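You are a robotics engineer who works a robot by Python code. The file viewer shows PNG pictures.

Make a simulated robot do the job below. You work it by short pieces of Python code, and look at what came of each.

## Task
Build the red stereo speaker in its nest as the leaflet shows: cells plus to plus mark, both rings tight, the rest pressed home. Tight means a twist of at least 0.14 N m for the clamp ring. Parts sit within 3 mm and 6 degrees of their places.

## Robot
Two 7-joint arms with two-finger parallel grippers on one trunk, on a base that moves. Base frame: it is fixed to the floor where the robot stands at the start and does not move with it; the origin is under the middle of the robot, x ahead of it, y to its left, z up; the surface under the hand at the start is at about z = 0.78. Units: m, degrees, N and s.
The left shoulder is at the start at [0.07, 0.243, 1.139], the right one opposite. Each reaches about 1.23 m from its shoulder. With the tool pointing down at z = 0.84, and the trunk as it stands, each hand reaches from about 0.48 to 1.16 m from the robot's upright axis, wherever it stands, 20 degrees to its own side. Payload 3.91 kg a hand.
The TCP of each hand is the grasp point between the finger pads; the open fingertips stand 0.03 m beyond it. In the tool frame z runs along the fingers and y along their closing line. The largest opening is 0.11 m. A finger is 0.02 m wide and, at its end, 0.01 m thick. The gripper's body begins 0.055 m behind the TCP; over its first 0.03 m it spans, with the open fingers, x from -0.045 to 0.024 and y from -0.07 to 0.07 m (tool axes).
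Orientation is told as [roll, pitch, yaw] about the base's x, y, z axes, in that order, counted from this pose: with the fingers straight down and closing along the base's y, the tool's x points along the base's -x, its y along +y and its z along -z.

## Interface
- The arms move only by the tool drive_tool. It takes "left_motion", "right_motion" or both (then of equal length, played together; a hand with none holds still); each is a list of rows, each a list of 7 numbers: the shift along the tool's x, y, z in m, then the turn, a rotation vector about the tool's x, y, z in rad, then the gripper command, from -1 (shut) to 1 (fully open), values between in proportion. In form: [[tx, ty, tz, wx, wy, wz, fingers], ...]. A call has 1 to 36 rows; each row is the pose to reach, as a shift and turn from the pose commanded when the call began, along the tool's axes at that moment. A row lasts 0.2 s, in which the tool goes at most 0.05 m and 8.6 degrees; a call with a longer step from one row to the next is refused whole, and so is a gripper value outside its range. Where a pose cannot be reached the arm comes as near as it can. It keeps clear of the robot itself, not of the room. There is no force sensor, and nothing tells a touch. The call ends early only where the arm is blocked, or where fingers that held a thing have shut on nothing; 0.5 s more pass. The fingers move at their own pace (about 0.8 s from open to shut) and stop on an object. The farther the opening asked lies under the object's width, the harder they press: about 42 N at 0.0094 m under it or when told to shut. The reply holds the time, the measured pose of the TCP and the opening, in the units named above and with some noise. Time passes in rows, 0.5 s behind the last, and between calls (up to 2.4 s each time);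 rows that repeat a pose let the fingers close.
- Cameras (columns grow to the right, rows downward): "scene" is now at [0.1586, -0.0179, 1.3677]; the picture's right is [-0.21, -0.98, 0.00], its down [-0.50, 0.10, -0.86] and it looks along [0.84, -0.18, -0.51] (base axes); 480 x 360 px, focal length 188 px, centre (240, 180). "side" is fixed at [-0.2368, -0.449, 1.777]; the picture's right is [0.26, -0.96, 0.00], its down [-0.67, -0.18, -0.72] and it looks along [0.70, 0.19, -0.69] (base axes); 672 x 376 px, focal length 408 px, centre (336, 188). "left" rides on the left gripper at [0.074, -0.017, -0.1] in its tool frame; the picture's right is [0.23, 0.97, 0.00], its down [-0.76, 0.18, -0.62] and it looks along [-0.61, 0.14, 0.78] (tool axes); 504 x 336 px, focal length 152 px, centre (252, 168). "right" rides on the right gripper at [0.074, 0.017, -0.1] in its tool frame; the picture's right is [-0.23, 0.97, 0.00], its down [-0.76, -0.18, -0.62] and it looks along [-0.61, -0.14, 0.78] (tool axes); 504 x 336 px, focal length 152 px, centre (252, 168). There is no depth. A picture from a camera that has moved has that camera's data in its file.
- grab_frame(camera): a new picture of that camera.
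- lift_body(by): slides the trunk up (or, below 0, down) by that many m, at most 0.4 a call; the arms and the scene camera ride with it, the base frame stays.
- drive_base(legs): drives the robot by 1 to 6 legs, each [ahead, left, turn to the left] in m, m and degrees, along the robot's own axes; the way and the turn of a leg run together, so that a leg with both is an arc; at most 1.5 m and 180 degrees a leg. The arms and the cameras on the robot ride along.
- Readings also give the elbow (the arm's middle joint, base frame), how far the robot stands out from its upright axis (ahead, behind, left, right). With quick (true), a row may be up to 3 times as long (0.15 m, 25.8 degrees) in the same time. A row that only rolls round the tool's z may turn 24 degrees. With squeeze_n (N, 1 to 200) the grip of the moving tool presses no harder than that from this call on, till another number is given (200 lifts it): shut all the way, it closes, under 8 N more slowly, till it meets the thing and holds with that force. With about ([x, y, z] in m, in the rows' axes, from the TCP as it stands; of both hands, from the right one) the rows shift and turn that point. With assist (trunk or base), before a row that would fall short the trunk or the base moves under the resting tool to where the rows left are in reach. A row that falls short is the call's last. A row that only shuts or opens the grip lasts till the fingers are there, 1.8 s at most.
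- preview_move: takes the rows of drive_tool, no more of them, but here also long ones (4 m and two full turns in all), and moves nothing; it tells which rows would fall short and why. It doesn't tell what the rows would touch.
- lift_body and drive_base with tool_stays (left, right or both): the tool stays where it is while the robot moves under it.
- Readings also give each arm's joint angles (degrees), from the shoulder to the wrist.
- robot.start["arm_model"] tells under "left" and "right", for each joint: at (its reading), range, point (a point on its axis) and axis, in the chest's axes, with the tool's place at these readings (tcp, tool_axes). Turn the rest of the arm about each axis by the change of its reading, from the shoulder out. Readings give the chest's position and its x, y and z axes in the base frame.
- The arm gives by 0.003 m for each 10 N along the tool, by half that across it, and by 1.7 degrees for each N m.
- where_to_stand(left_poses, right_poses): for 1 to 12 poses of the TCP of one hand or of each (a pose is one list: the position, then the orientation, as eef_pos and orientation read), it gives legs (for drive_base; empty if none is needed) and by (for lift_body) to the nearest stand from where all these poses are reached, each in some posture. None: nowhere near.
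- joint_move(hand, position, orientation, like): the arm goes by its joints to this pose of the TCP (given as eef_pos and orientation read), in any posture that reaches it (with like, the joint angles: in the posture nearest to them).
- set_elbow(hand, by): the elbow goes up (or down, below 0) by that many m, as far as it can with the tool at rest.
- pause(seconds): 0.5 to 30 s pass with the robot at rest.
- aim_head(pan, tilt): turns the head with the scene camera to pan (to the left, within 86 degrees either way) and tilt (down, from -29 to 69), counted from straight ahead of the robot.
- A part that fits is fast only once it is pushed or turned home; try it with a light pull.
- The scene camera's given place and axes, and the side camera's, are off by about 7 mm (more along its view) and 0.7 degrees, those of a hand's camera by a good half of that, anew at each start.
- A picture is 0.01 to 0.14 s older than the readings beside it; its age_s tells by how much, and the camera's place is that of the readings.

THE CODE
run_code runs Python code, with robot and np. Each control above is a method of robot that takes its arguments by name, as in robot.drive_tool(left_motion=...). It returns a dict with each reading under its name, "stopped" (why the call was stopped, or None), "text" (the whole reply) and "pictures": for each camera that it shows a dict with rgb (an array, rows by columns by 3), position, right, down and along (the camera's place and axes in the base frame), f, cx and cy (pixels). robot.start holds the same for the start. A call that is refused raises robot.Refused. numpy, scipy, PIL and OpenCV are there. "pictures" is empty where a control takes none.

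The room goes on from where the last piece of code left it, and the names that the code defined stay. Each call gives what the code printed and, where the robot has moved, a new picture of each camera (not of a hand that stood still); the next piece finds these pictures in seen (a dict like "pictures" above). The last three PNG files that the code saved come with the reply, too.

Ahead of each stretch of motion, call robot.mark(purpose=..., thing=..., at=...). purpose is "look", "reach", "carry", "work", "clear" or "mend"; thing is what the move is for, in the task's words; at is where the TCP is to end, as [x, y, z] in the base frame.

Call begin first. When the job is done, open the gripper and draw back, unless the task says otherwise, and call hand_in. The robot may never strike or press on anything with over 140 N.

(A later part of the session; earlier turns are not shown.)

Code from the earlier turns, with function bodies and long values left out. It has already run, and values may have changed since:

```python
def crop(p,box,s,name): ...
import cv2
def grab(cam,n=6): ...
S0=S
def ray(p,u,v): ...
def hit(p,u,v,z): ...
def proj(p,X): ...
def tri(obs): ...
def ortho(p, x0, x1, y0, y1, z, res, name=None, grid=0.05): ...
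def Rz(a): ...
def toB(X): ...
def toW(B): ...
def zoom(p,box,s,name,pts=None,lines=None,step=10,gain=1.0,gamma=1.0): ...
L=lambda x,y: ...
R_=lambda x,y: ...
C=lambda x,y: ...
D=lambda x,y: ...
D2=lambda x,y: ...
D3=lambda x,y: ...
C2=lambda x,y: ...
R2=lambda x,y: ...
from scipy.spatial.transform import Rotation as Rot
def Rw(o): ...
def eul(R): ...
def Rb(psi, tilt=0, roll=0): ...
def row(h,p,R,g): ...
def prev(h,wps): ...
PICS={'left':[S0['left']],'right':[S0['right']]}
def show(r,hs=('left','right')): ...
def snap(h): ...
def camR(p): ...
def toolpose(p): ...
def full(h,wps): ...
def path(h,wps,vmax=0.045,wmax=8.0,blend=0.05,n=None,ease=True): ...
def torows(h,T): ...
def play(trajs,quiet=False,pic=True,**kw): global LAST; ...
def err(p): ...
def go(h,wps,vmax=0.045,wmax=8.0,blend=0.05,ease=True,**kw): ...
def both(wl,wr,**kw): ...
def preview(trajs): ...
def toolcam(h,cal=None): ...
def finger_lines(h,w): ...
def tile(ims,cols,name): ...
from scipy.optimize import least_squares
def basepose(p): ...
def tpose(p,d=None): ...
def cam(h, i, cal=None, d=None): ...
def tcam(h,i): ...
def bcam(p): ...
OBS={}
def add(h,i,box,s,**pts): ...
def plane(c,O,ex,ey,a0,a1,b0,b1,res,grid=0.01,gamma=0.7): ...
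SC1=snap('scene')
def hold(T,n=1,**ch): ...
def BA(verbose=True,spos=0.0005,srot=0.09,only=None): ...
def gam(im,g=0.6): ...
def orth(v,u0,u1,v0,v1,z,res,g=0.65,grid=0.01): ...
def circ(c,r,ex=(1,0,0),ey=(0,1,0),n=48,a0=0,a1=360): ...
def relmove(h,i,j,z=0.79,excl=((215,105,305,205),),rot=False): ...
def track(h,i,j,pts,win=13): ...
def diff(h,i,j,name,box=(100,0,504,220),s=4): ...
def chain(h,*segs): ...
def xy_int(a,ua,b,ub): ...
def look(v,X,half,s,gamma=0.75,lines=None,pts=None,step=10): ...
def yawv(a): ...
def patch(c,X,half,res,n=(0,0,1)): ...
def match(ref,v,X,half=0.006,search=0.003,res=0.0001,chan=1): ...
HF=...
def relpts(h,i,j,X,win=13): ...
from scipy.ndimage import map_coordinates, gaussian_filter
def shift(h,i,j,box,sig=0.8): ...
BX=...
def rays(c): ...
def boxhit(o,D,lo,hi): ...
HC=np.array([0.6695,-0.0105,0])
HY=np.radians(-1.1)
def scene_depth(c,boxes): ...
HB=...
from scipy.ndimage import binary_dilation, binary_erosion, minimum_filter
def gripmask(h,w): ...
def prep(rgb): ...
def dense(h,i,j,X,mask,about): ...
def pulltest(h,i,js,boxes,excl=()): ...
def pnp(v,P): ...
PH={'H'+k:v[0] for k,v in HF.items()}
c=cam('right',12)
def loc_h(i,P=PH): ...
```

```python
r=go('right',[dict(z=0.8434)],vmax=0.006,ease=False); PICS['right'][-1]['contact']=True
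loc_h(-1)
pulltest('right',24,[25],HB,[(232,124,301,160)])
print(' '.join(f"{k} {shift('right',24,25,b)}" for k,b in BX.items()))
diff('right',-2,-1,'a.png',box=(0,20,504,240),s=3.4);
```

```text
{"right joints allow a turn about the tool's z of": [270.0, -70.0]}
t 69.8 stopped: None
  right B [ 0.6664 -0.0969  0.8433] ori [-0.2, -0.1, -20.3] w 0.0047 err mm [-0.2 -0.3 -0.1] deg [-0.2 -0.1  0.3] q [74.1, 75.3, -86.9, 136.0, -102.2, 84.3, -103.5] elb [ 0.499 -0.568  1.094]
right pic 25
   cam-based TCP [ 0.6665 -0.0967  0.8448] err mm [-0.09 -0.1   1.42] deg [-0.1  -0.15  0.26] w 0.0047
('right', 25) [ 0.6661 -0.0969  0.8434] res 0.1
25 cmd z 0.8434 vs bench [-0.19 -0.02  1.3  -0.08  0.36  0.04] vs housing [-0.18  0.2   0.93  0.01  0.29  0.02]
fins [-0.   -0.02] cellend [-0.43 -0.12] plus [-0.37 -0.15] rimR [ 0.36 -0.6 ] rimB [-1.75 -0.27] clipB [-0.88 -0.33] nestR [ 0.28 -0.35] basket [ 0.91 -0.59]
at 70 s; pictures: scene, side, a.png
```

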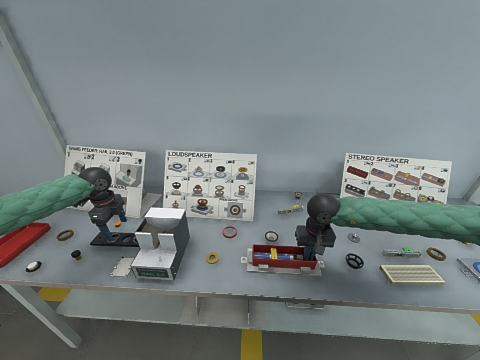

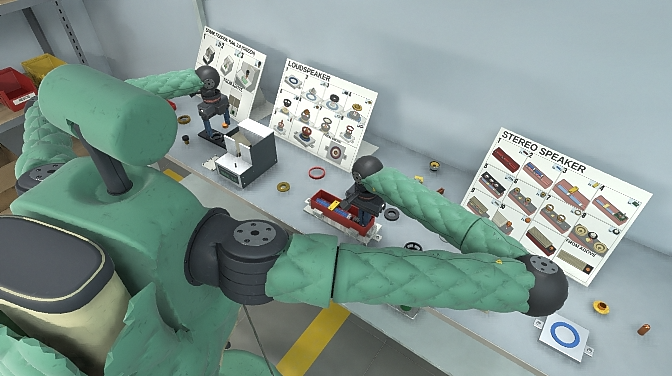

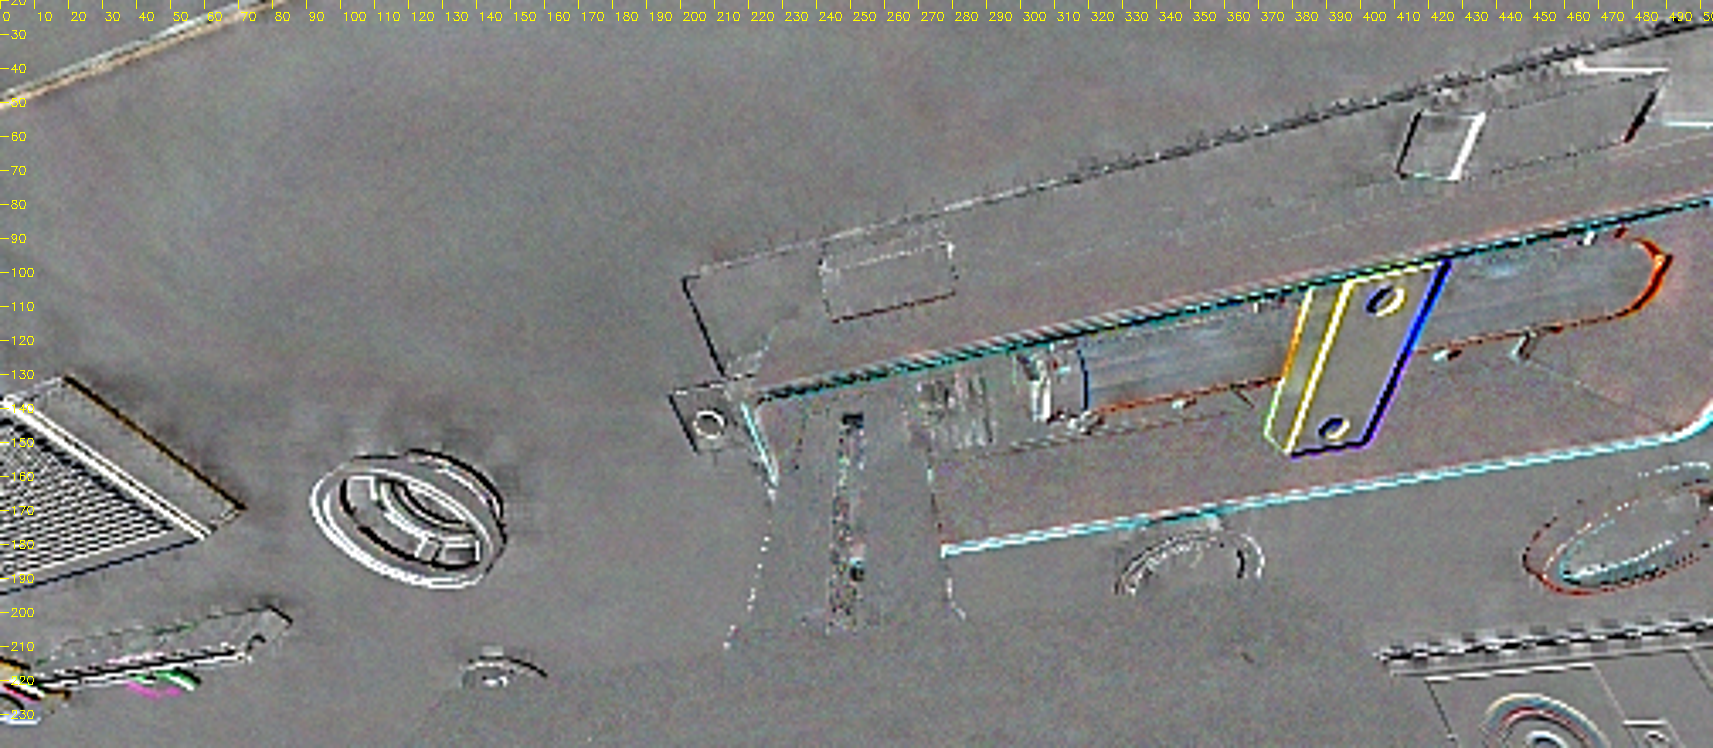

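```python
robot.mark(purpose='clear',thing='amplifier board',at=list(toW([0.705,-0.10,0.895])))
T=path('right',[dict(z=0.8412)],vmax=0.008,ease=False)
r=play({'right':hold(T,1,w=0.0125)}); PICS['right'][-1]['contact']=True
r=go('right',[dict(z=0.895),dict(u=0.705,v=-0.10,w=0.03)],blend=0.008)
loc_h(-1)
tile([orth(('right',i),0.635,0.705,-0.125,-0.035,z,0.0001,0.6) for i,z in ((12,0.7983),(-1,0.7983))],2,'a.png')
tile([look(('right',-1),[0.668,-0.08,0.80],50,12,0.65)],1,'b.png')
```

```text
{"right joints allow a turn about the tool's z of": [270.0, -70.0]}
t 70.6 stopped: None
  right B [ 0.6663 -0.0977  0.8418] ori [-0.2, -0.1, -20.4] w 0.0127 err mm [-0.2 -1.1  0.6] deg [-0.2 -0.1  0.2] q [73.9, 75.3, -86.9, 135.9, -102.3, 84.1, -103.6] elb [ 0.495 -0.57   1.093]
right pic 26
   cam-based TCP [ 0.6676 -0.0973  0.8431] err mm [ 1.04 -0.75  1.94] deg [-0.16 -0.07  0.13] w 0.0127
{"right joints allow a turn about the tool's z of": [280.0, -60.0]}
t 72.6 stopped: None
  right B [ 0.7051 -0.0989  0.8934] ori [-0.2, 0.0, -20.4] w 0.03 err mm [ 0.1  1.1 -1.6] deg [-0.2  0.   0.2] q [79.7, 74.6, -85.1, 132.4, -95.8, 88.0, -106.9] elb [ 0.508 -0.561  1.106]
right pic 27
   cam-based TCP [ 0.7059 -0.1001  0.8953] err mm [ 0.87 -0.07  0.34] deg [-0.18  0.1   0.21] w 0.03
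('right', 27) [ 0.705  -0.099   0.8949] res 0.06
('right', -1) (211, 36, 311, 136) 12
at 73 s; pictures: scene, right, side, a.png, b.png
```

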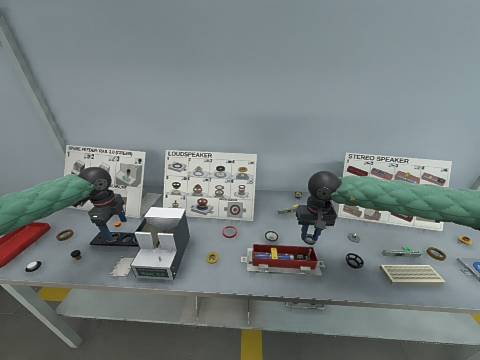

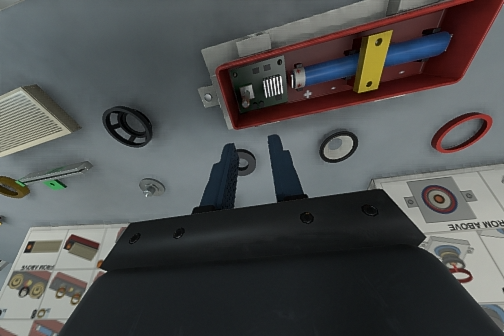

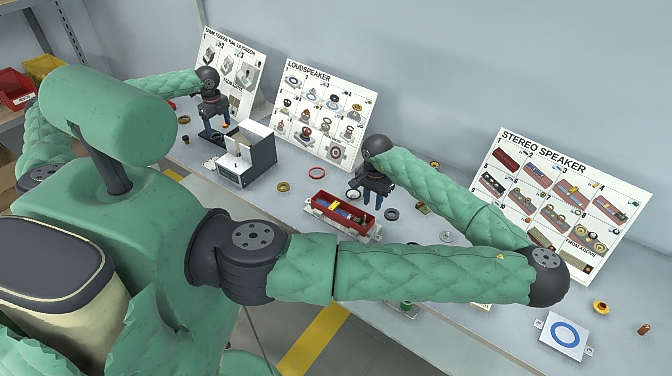

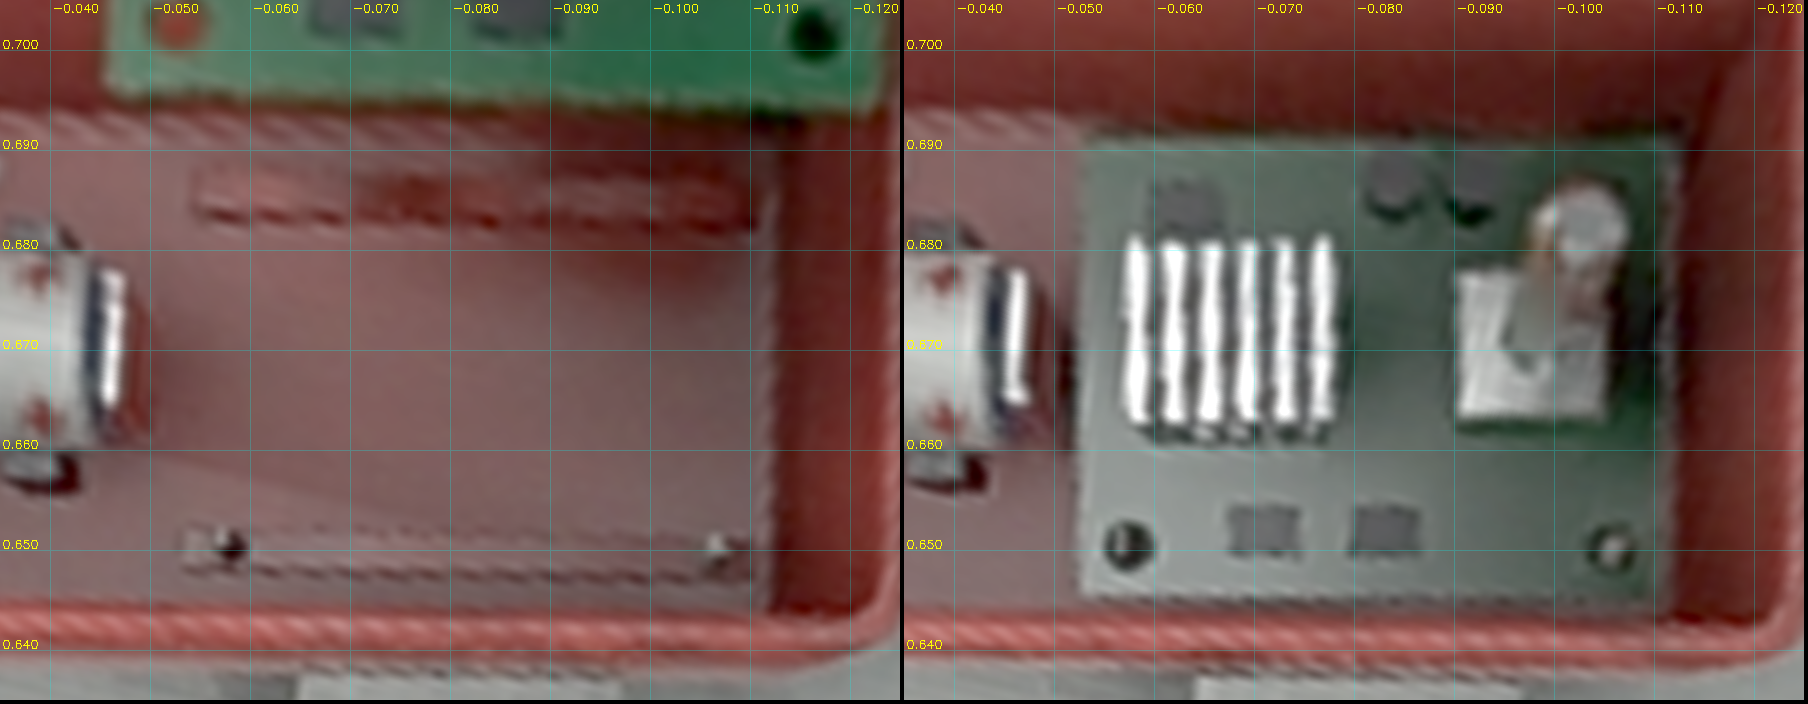

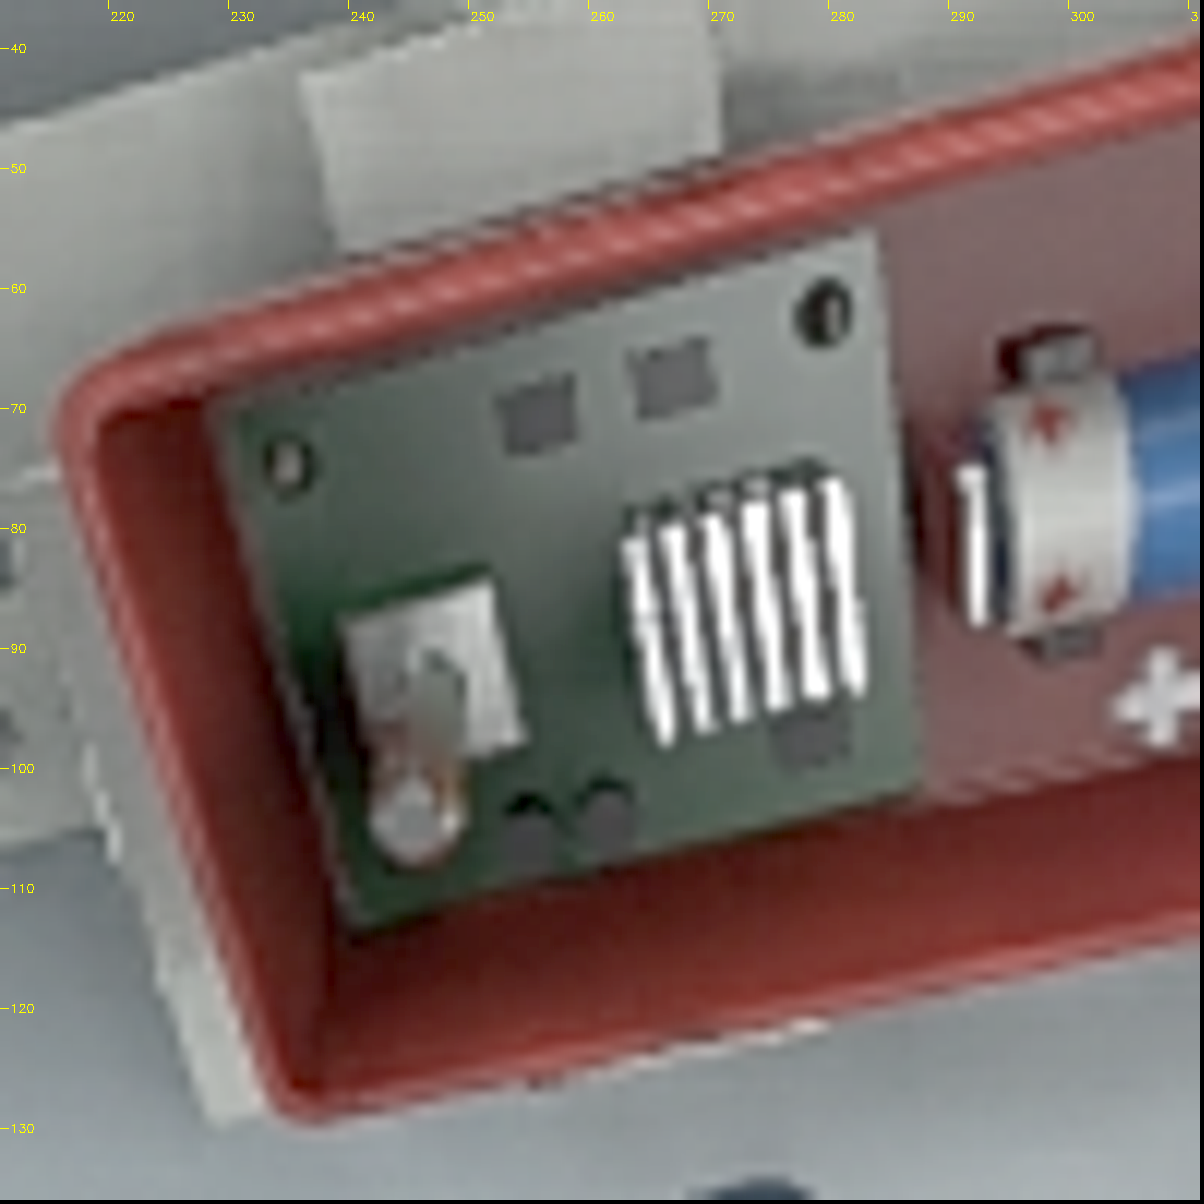

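```python
tile([orth(('left',i),0.695,0.78,0.49,0.73,0.7915,0.00014,0.5) for i in (18,12)],1,'a.png')
tile([plane(cam('left',i),[0.7075,0,0],[0,-1,0],[0,0,-1],-0.73,-0.49,-0.805,-0.770,0.00014,0.005,0.5) for i in (2,3,4,13)],1,'b.png')
sc=bcam(SC1);sd=bcam(S0['side'])
tile([look(sc,[0.737,0.64,0.785],30,14,0.6),look(bcam(S0['scene']),[0.737,0.66,0.785],30,14,0.6),look(sd,[0.737,0.68,0.785],30,14,0.6),look(('left',4),[0.737,0.58,0.785],70,6,0.5)],2,'c.png')
```

```text
cam (84, 208, 144, 268) 14
cam (91, 185, 151, 245) 14
cam (180, 106, 240, 166) 14
('left', 4) (329, 60, 469, 200) 6
at 73 s; pictures: a.png, b.png, c.png
```

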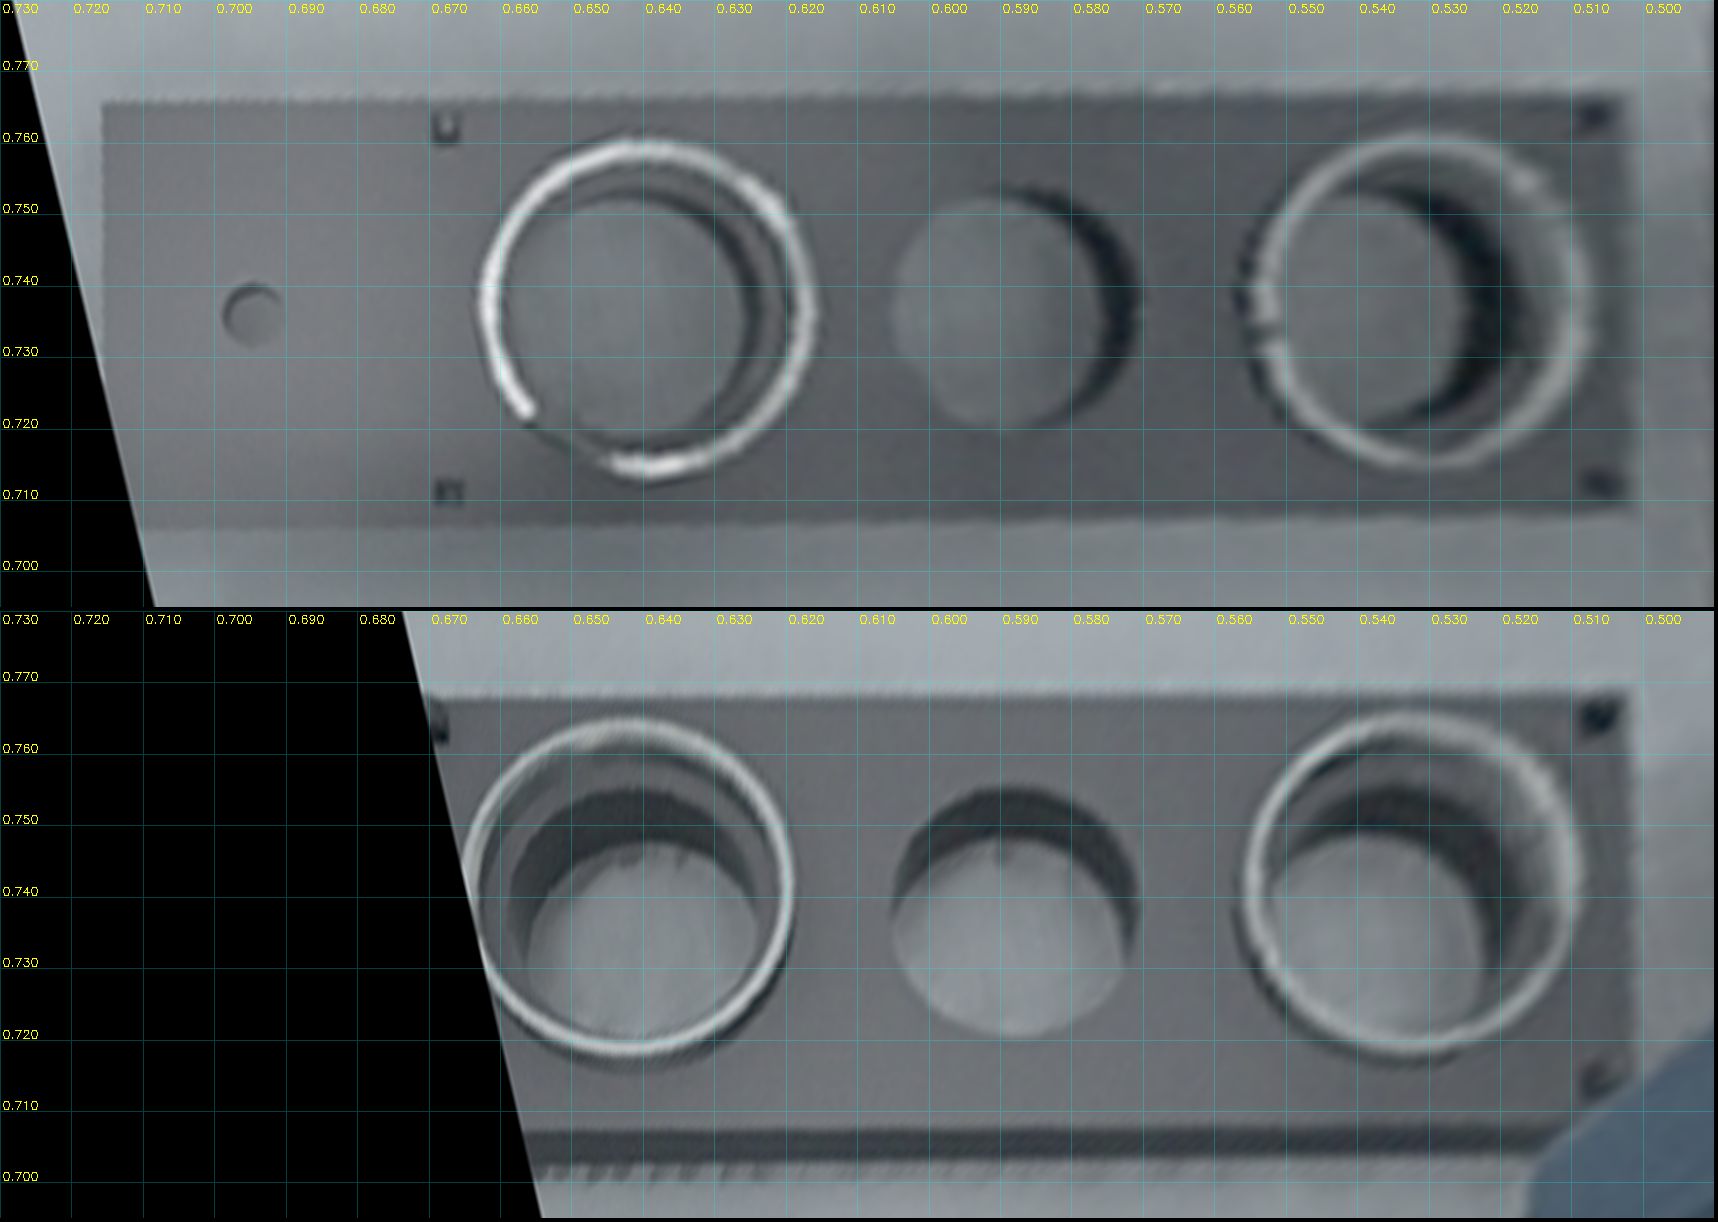

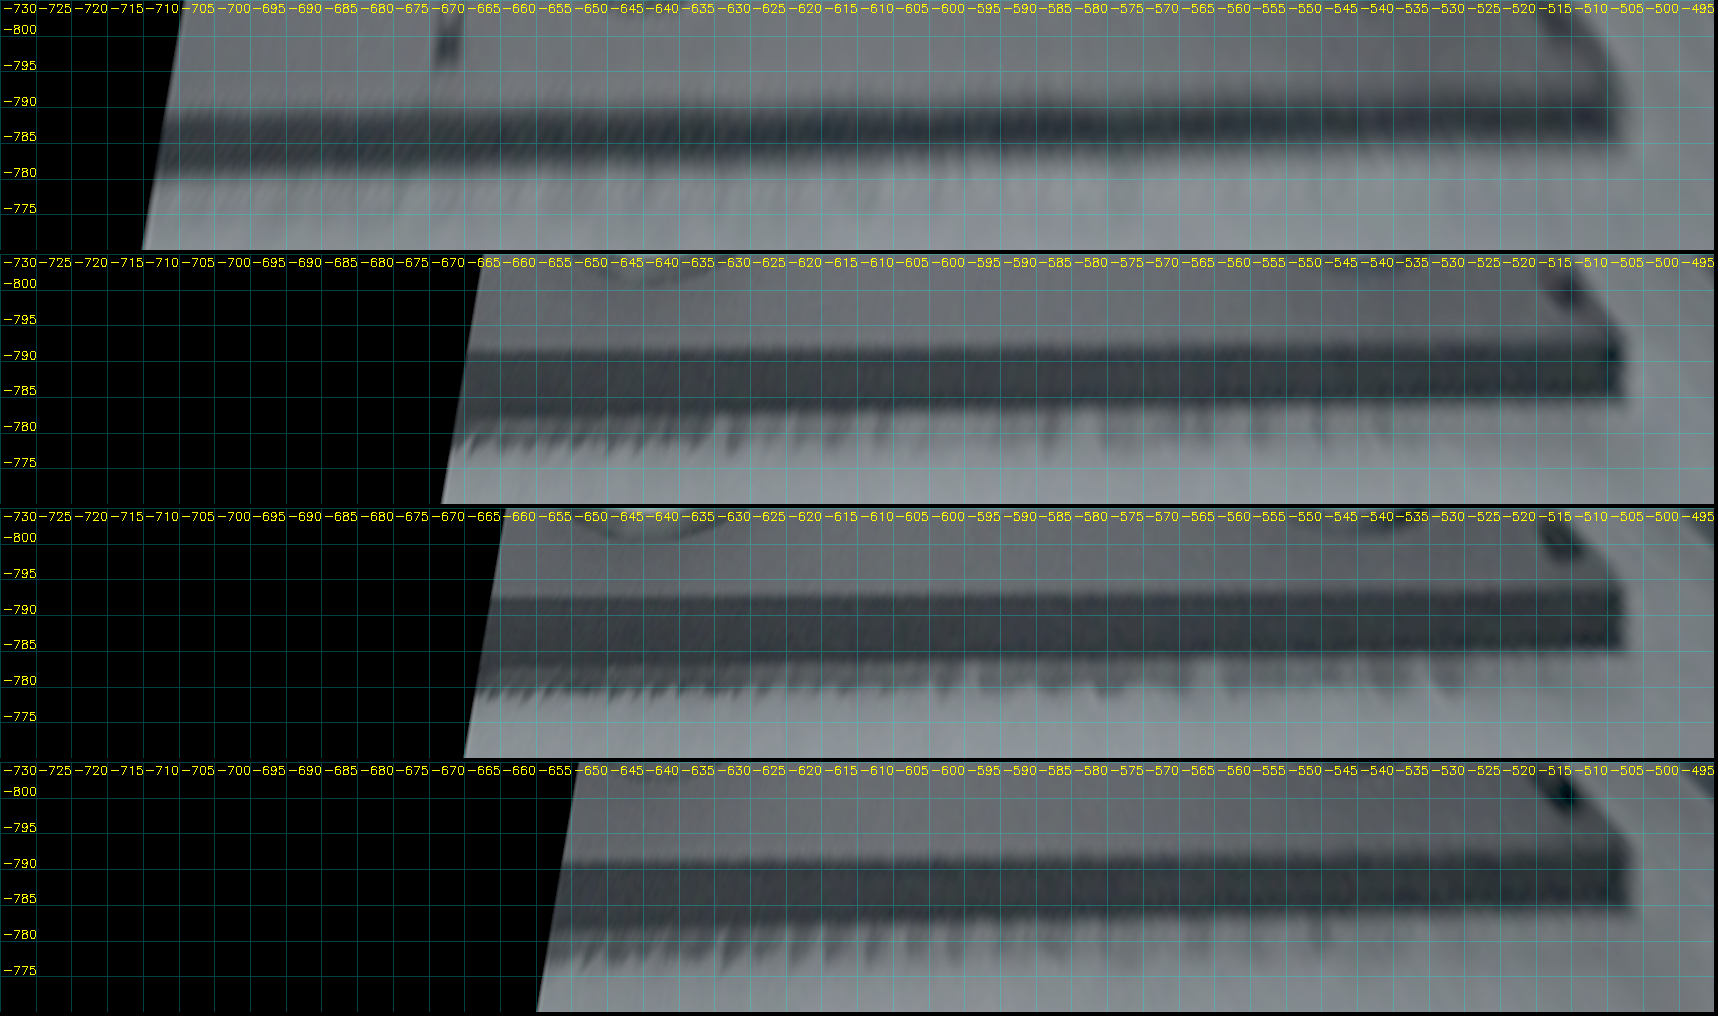

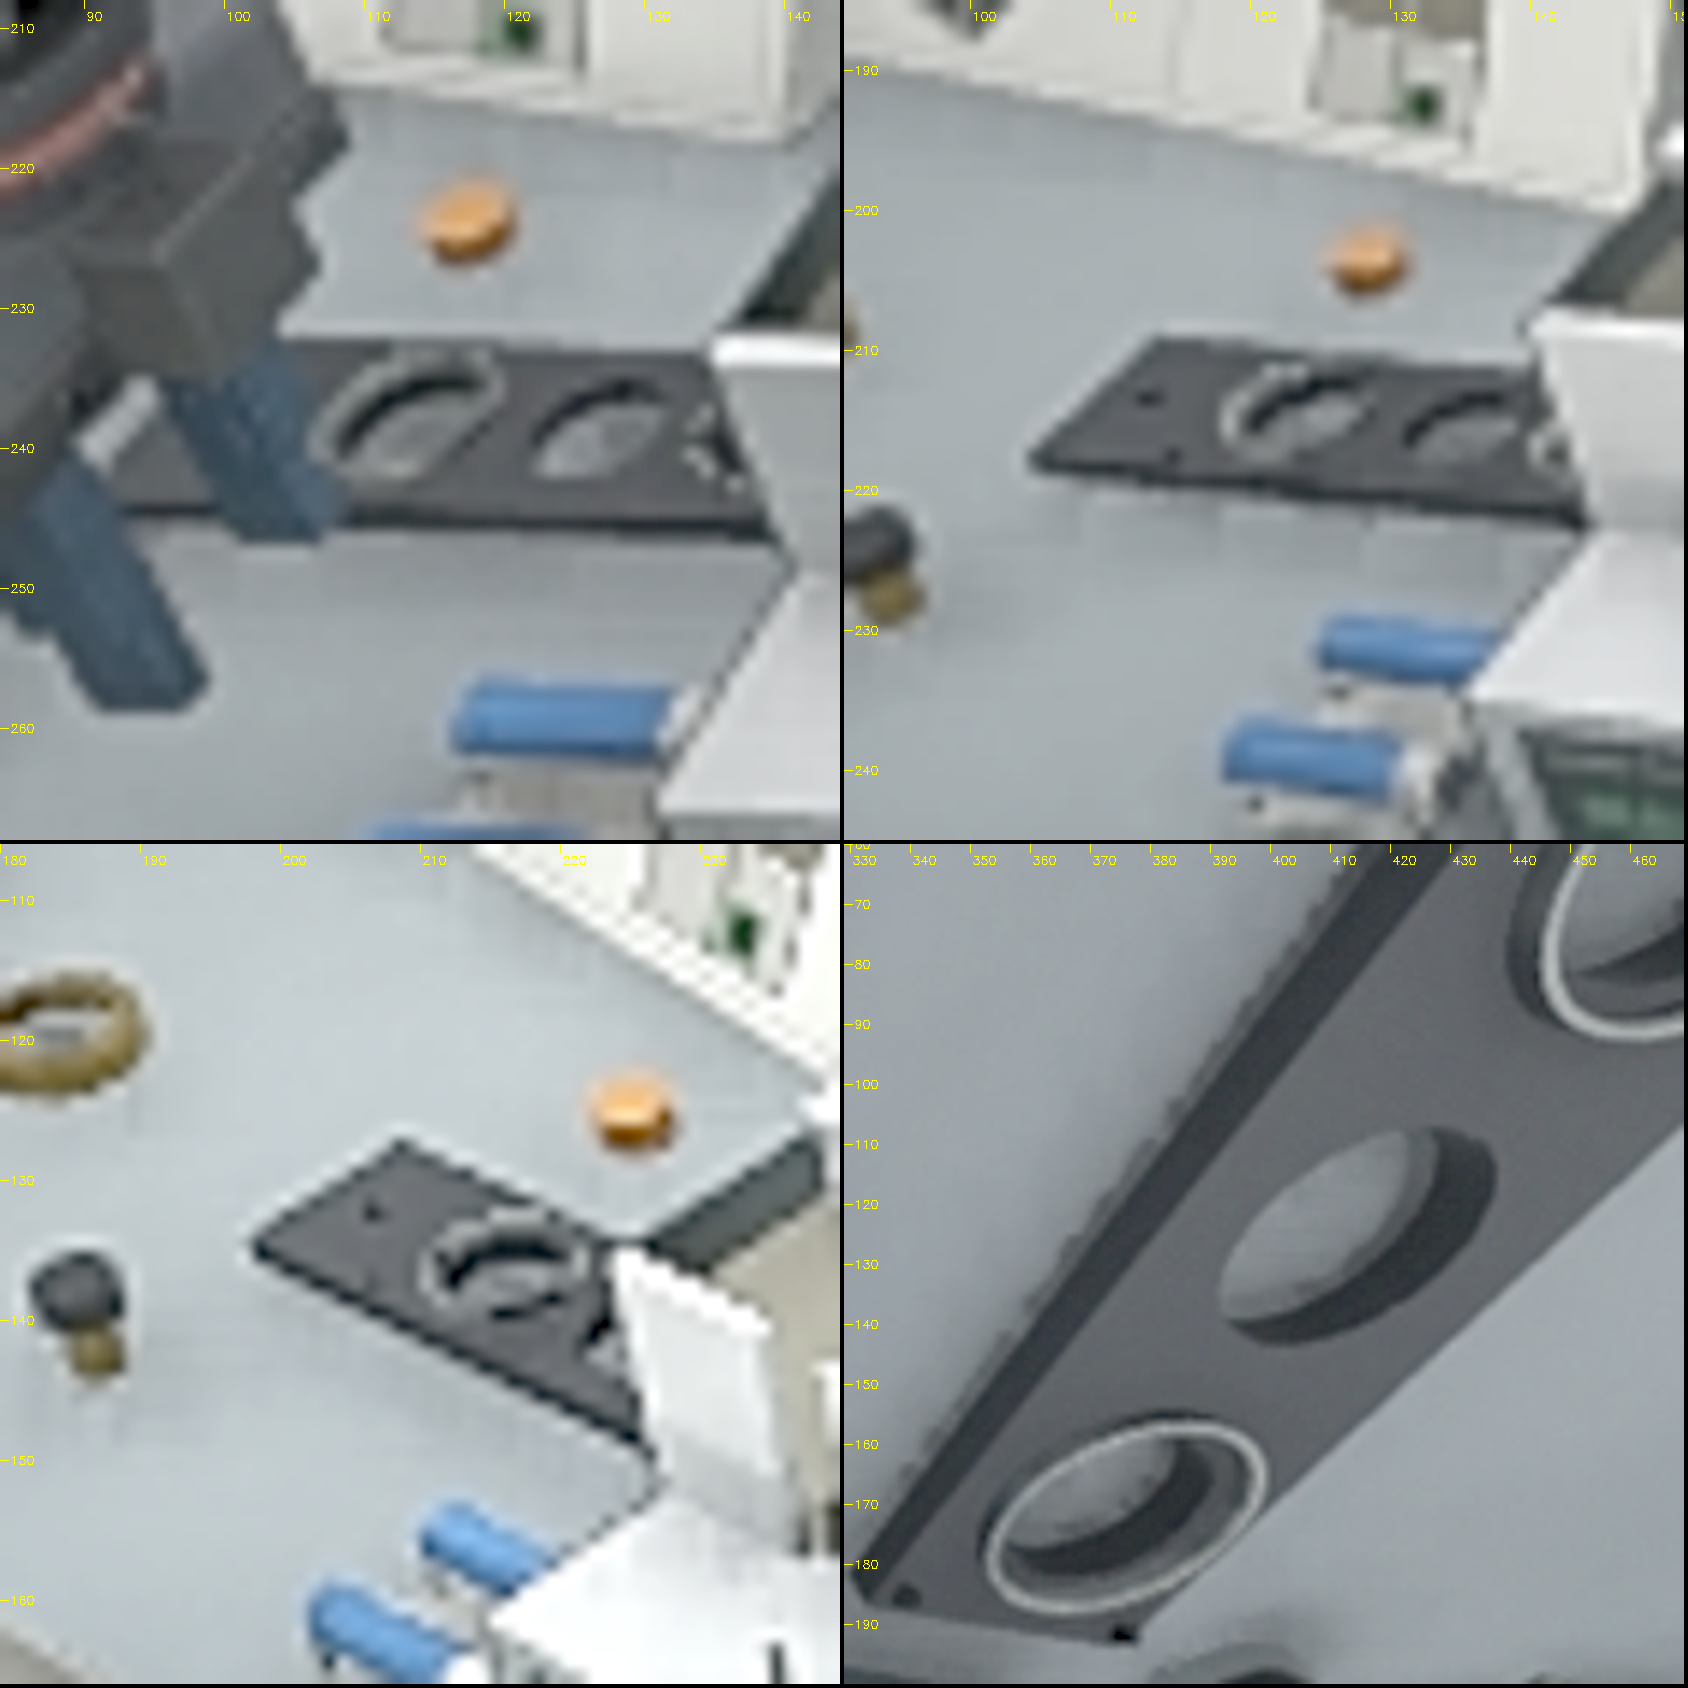

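```python
print(hit(cam('right',10),80+468/6.5,607/6.5,0.807))
robot.mark(purpose='reach',thing='baffle',at=list(toW([0.7366,0.609,0.8148])))
T=both([dict(u=0.7369,v=0.6087,z=0.816,psi=-89.7)],[dict(u=0.85,v=-0.13,z=0.90,psi=0,w=0.058),dict(u=1.055,v=-0.15,z=0.865)])
T={'left':hold(T['left'],1,w=0),'right':hold(T['right'],1)}
r=play(T)
tile([plane(tcam('left',-1),[0,0,0.023],[-1,0,0],[0,-1,0],-0.12,0.12,-0.045,0.045,0.00014,gamma=0.5)],1,'a.png')
for ps in (88.9,-271.1):
    T={'left':path('left',[dict(z=0.90,v=0.62),dict(z=1.0),dict(u=0.66,v=0.30,psi=(ps-90)/2),dict(u=0.6695,v=-0.0105,z=0.93,psi=ps),dict(z=0.855)])}
    preview(T)
```

```text
[ 0.9951 -0.1085  0.807 ]
{"left joints allow a turn about the tool's z of": [110.0, -230.0], "right joints allow a turn about the tool's z of": [310.0, -30.0]}
t 76.9 stopped: None
  left B [0.7362 0.61   0.8147] ori [-0.1, 0.0, -109.4] w 0.0591 err mm [-0.7  1.3 -1.3] deg [-0.   0.1 -0.2] q [71.6, 56.0, -79.7, 104.3, 78.5, -87.3, -56.6] elb [0.288 0.849 1.041]
  right B [ 1.0556 -0.1492  0.8651] ori [0.1, 0.1, -19.4] w 0.0581 err mm [0.6 0.8 0.1] deg [0.1 0.1 0.1] q [81.2, 55.5, -84.8, 80.9, -94.8, 86.6, -140.4] elb [ 0.637 -0.444  1.09 ]
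left pic 19
   cam-based TCP [0.7372 0.6092 0.8157] err mm [ 0.35  0.48 -0.33] deg [ 0.16  0.08 -0.05] w 0.0591
right pic 28
   cam-based TCP [ 1.0564 -0.15    0.8648] err mm [ 1.35  0.01 -0.16] deg [0.1  0.02 0.13] w 0.0581
rows 29 every row is in reach
rows 30 left hand would fall short: row 27 (row 27: joint 7 at its end (1 is at the shoulder); short by 0.018 m and 5.0 degrees; another posture of the arm reaches the last pose; with assist the robot looks for a place from which the rows are in reach)
at 77 s; pictures: scene, right, left, side, a.png
```

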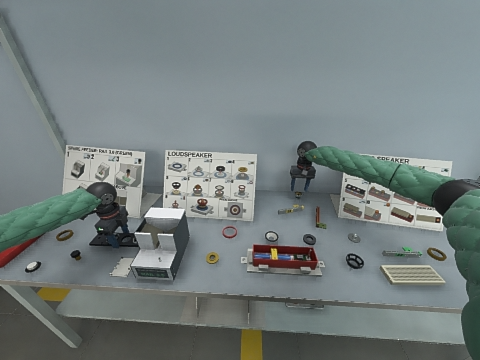

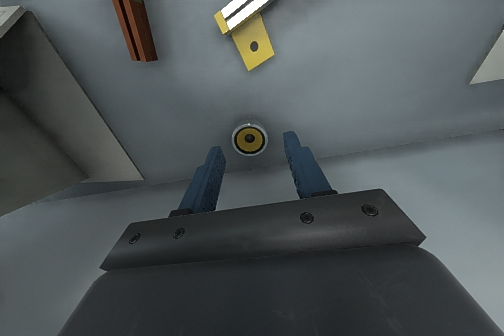

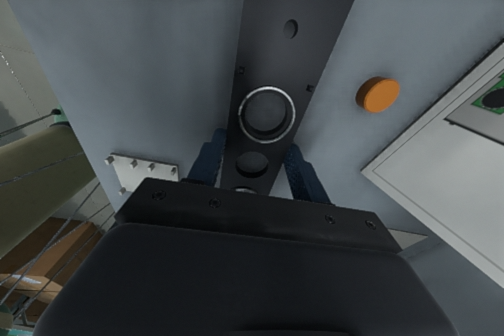

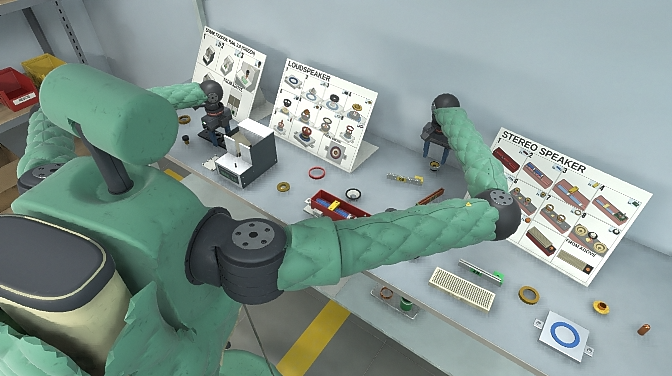

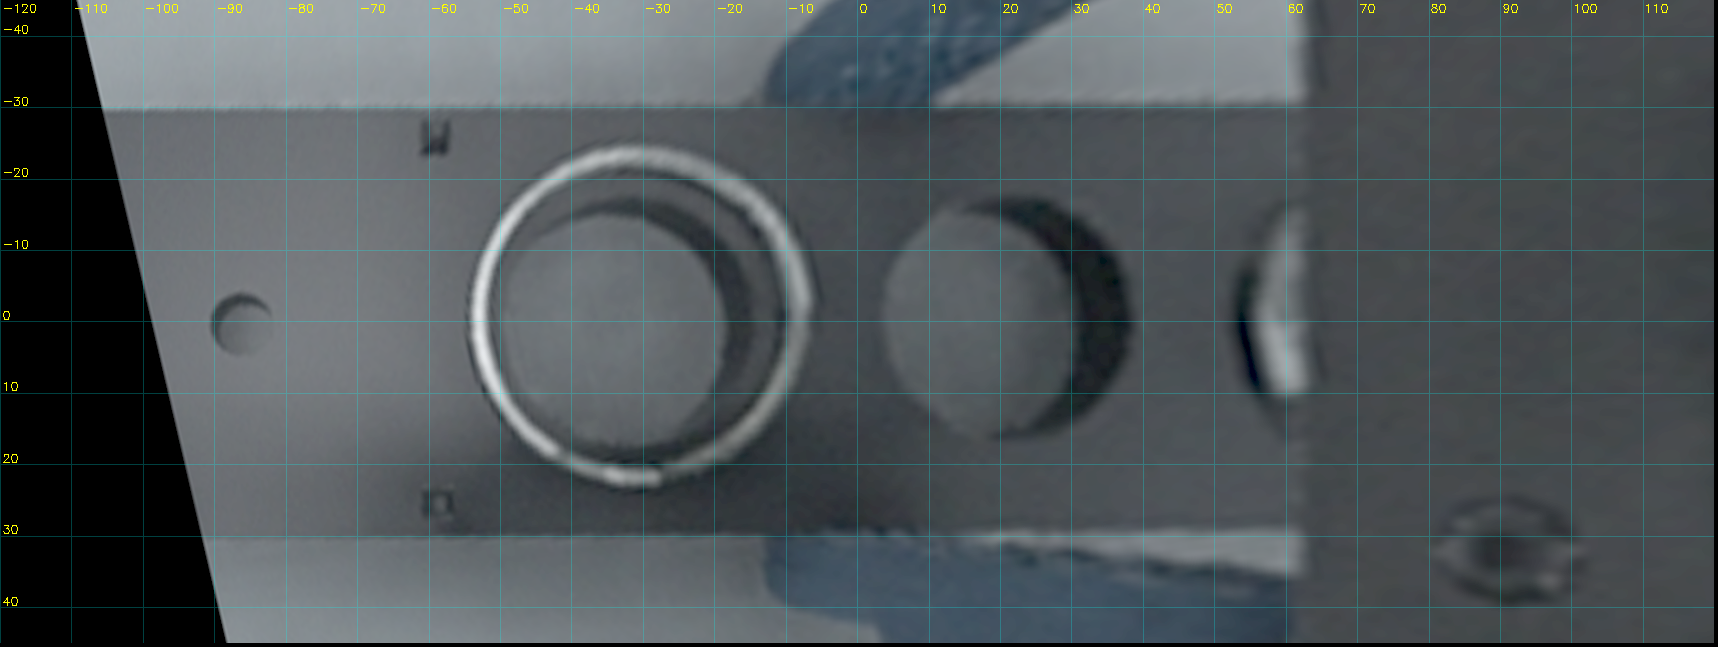

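```python
robot.mark(purpose='carry',thing='baffle',at=list(toW([0.6695,-0.0105,0.863])))
r=go('left',[dict(z=0.90,v=0.62),dict(z=1.005),dict(u=0.65,v=0.30,psi=0),dict(u=0.63,v=-0.018,z=0.905,psi=88.5)],blend=0.04)
tile([orth(('left',-1),0.60,0.72,-0.13,0.11,z,0.00014,0.55) for z in (0.7983,0.8315)],1,'a.png')
tile([plane(tcam('left',-1),[0,0,0.023],[-1,0,0],[0,-1,0],-0.12,0.12,-0.045,0.045,0.00014,gamma=0.5)],1,'b.png')
```

```text
{"left joints allow a turn about the tool's z of": [350.0, -10.0]}
t 85.1 stopped: None
  left B [ 0.6288 -0.0183  0.9049] ori [0.2, 0.1, 68.9] w 0.0591 err mm [-1.2 -0.3 -0.1] deg [-0.09  0.2  -0.1 ] q [125.3, -8.8, -122.1, 111.5, 117.7, -46.7, 172.9] elb [0.548 0.356 1.429]
left pic 20
   cam-based TCP [ 0.6287 -0.019   0.9051] err mm [-1.25 -1.03  0.11] deg [-0.21  0.33 -0.19] w 0.0591
at 85 s; pictures: scene, left, side, a.png, b.png
```

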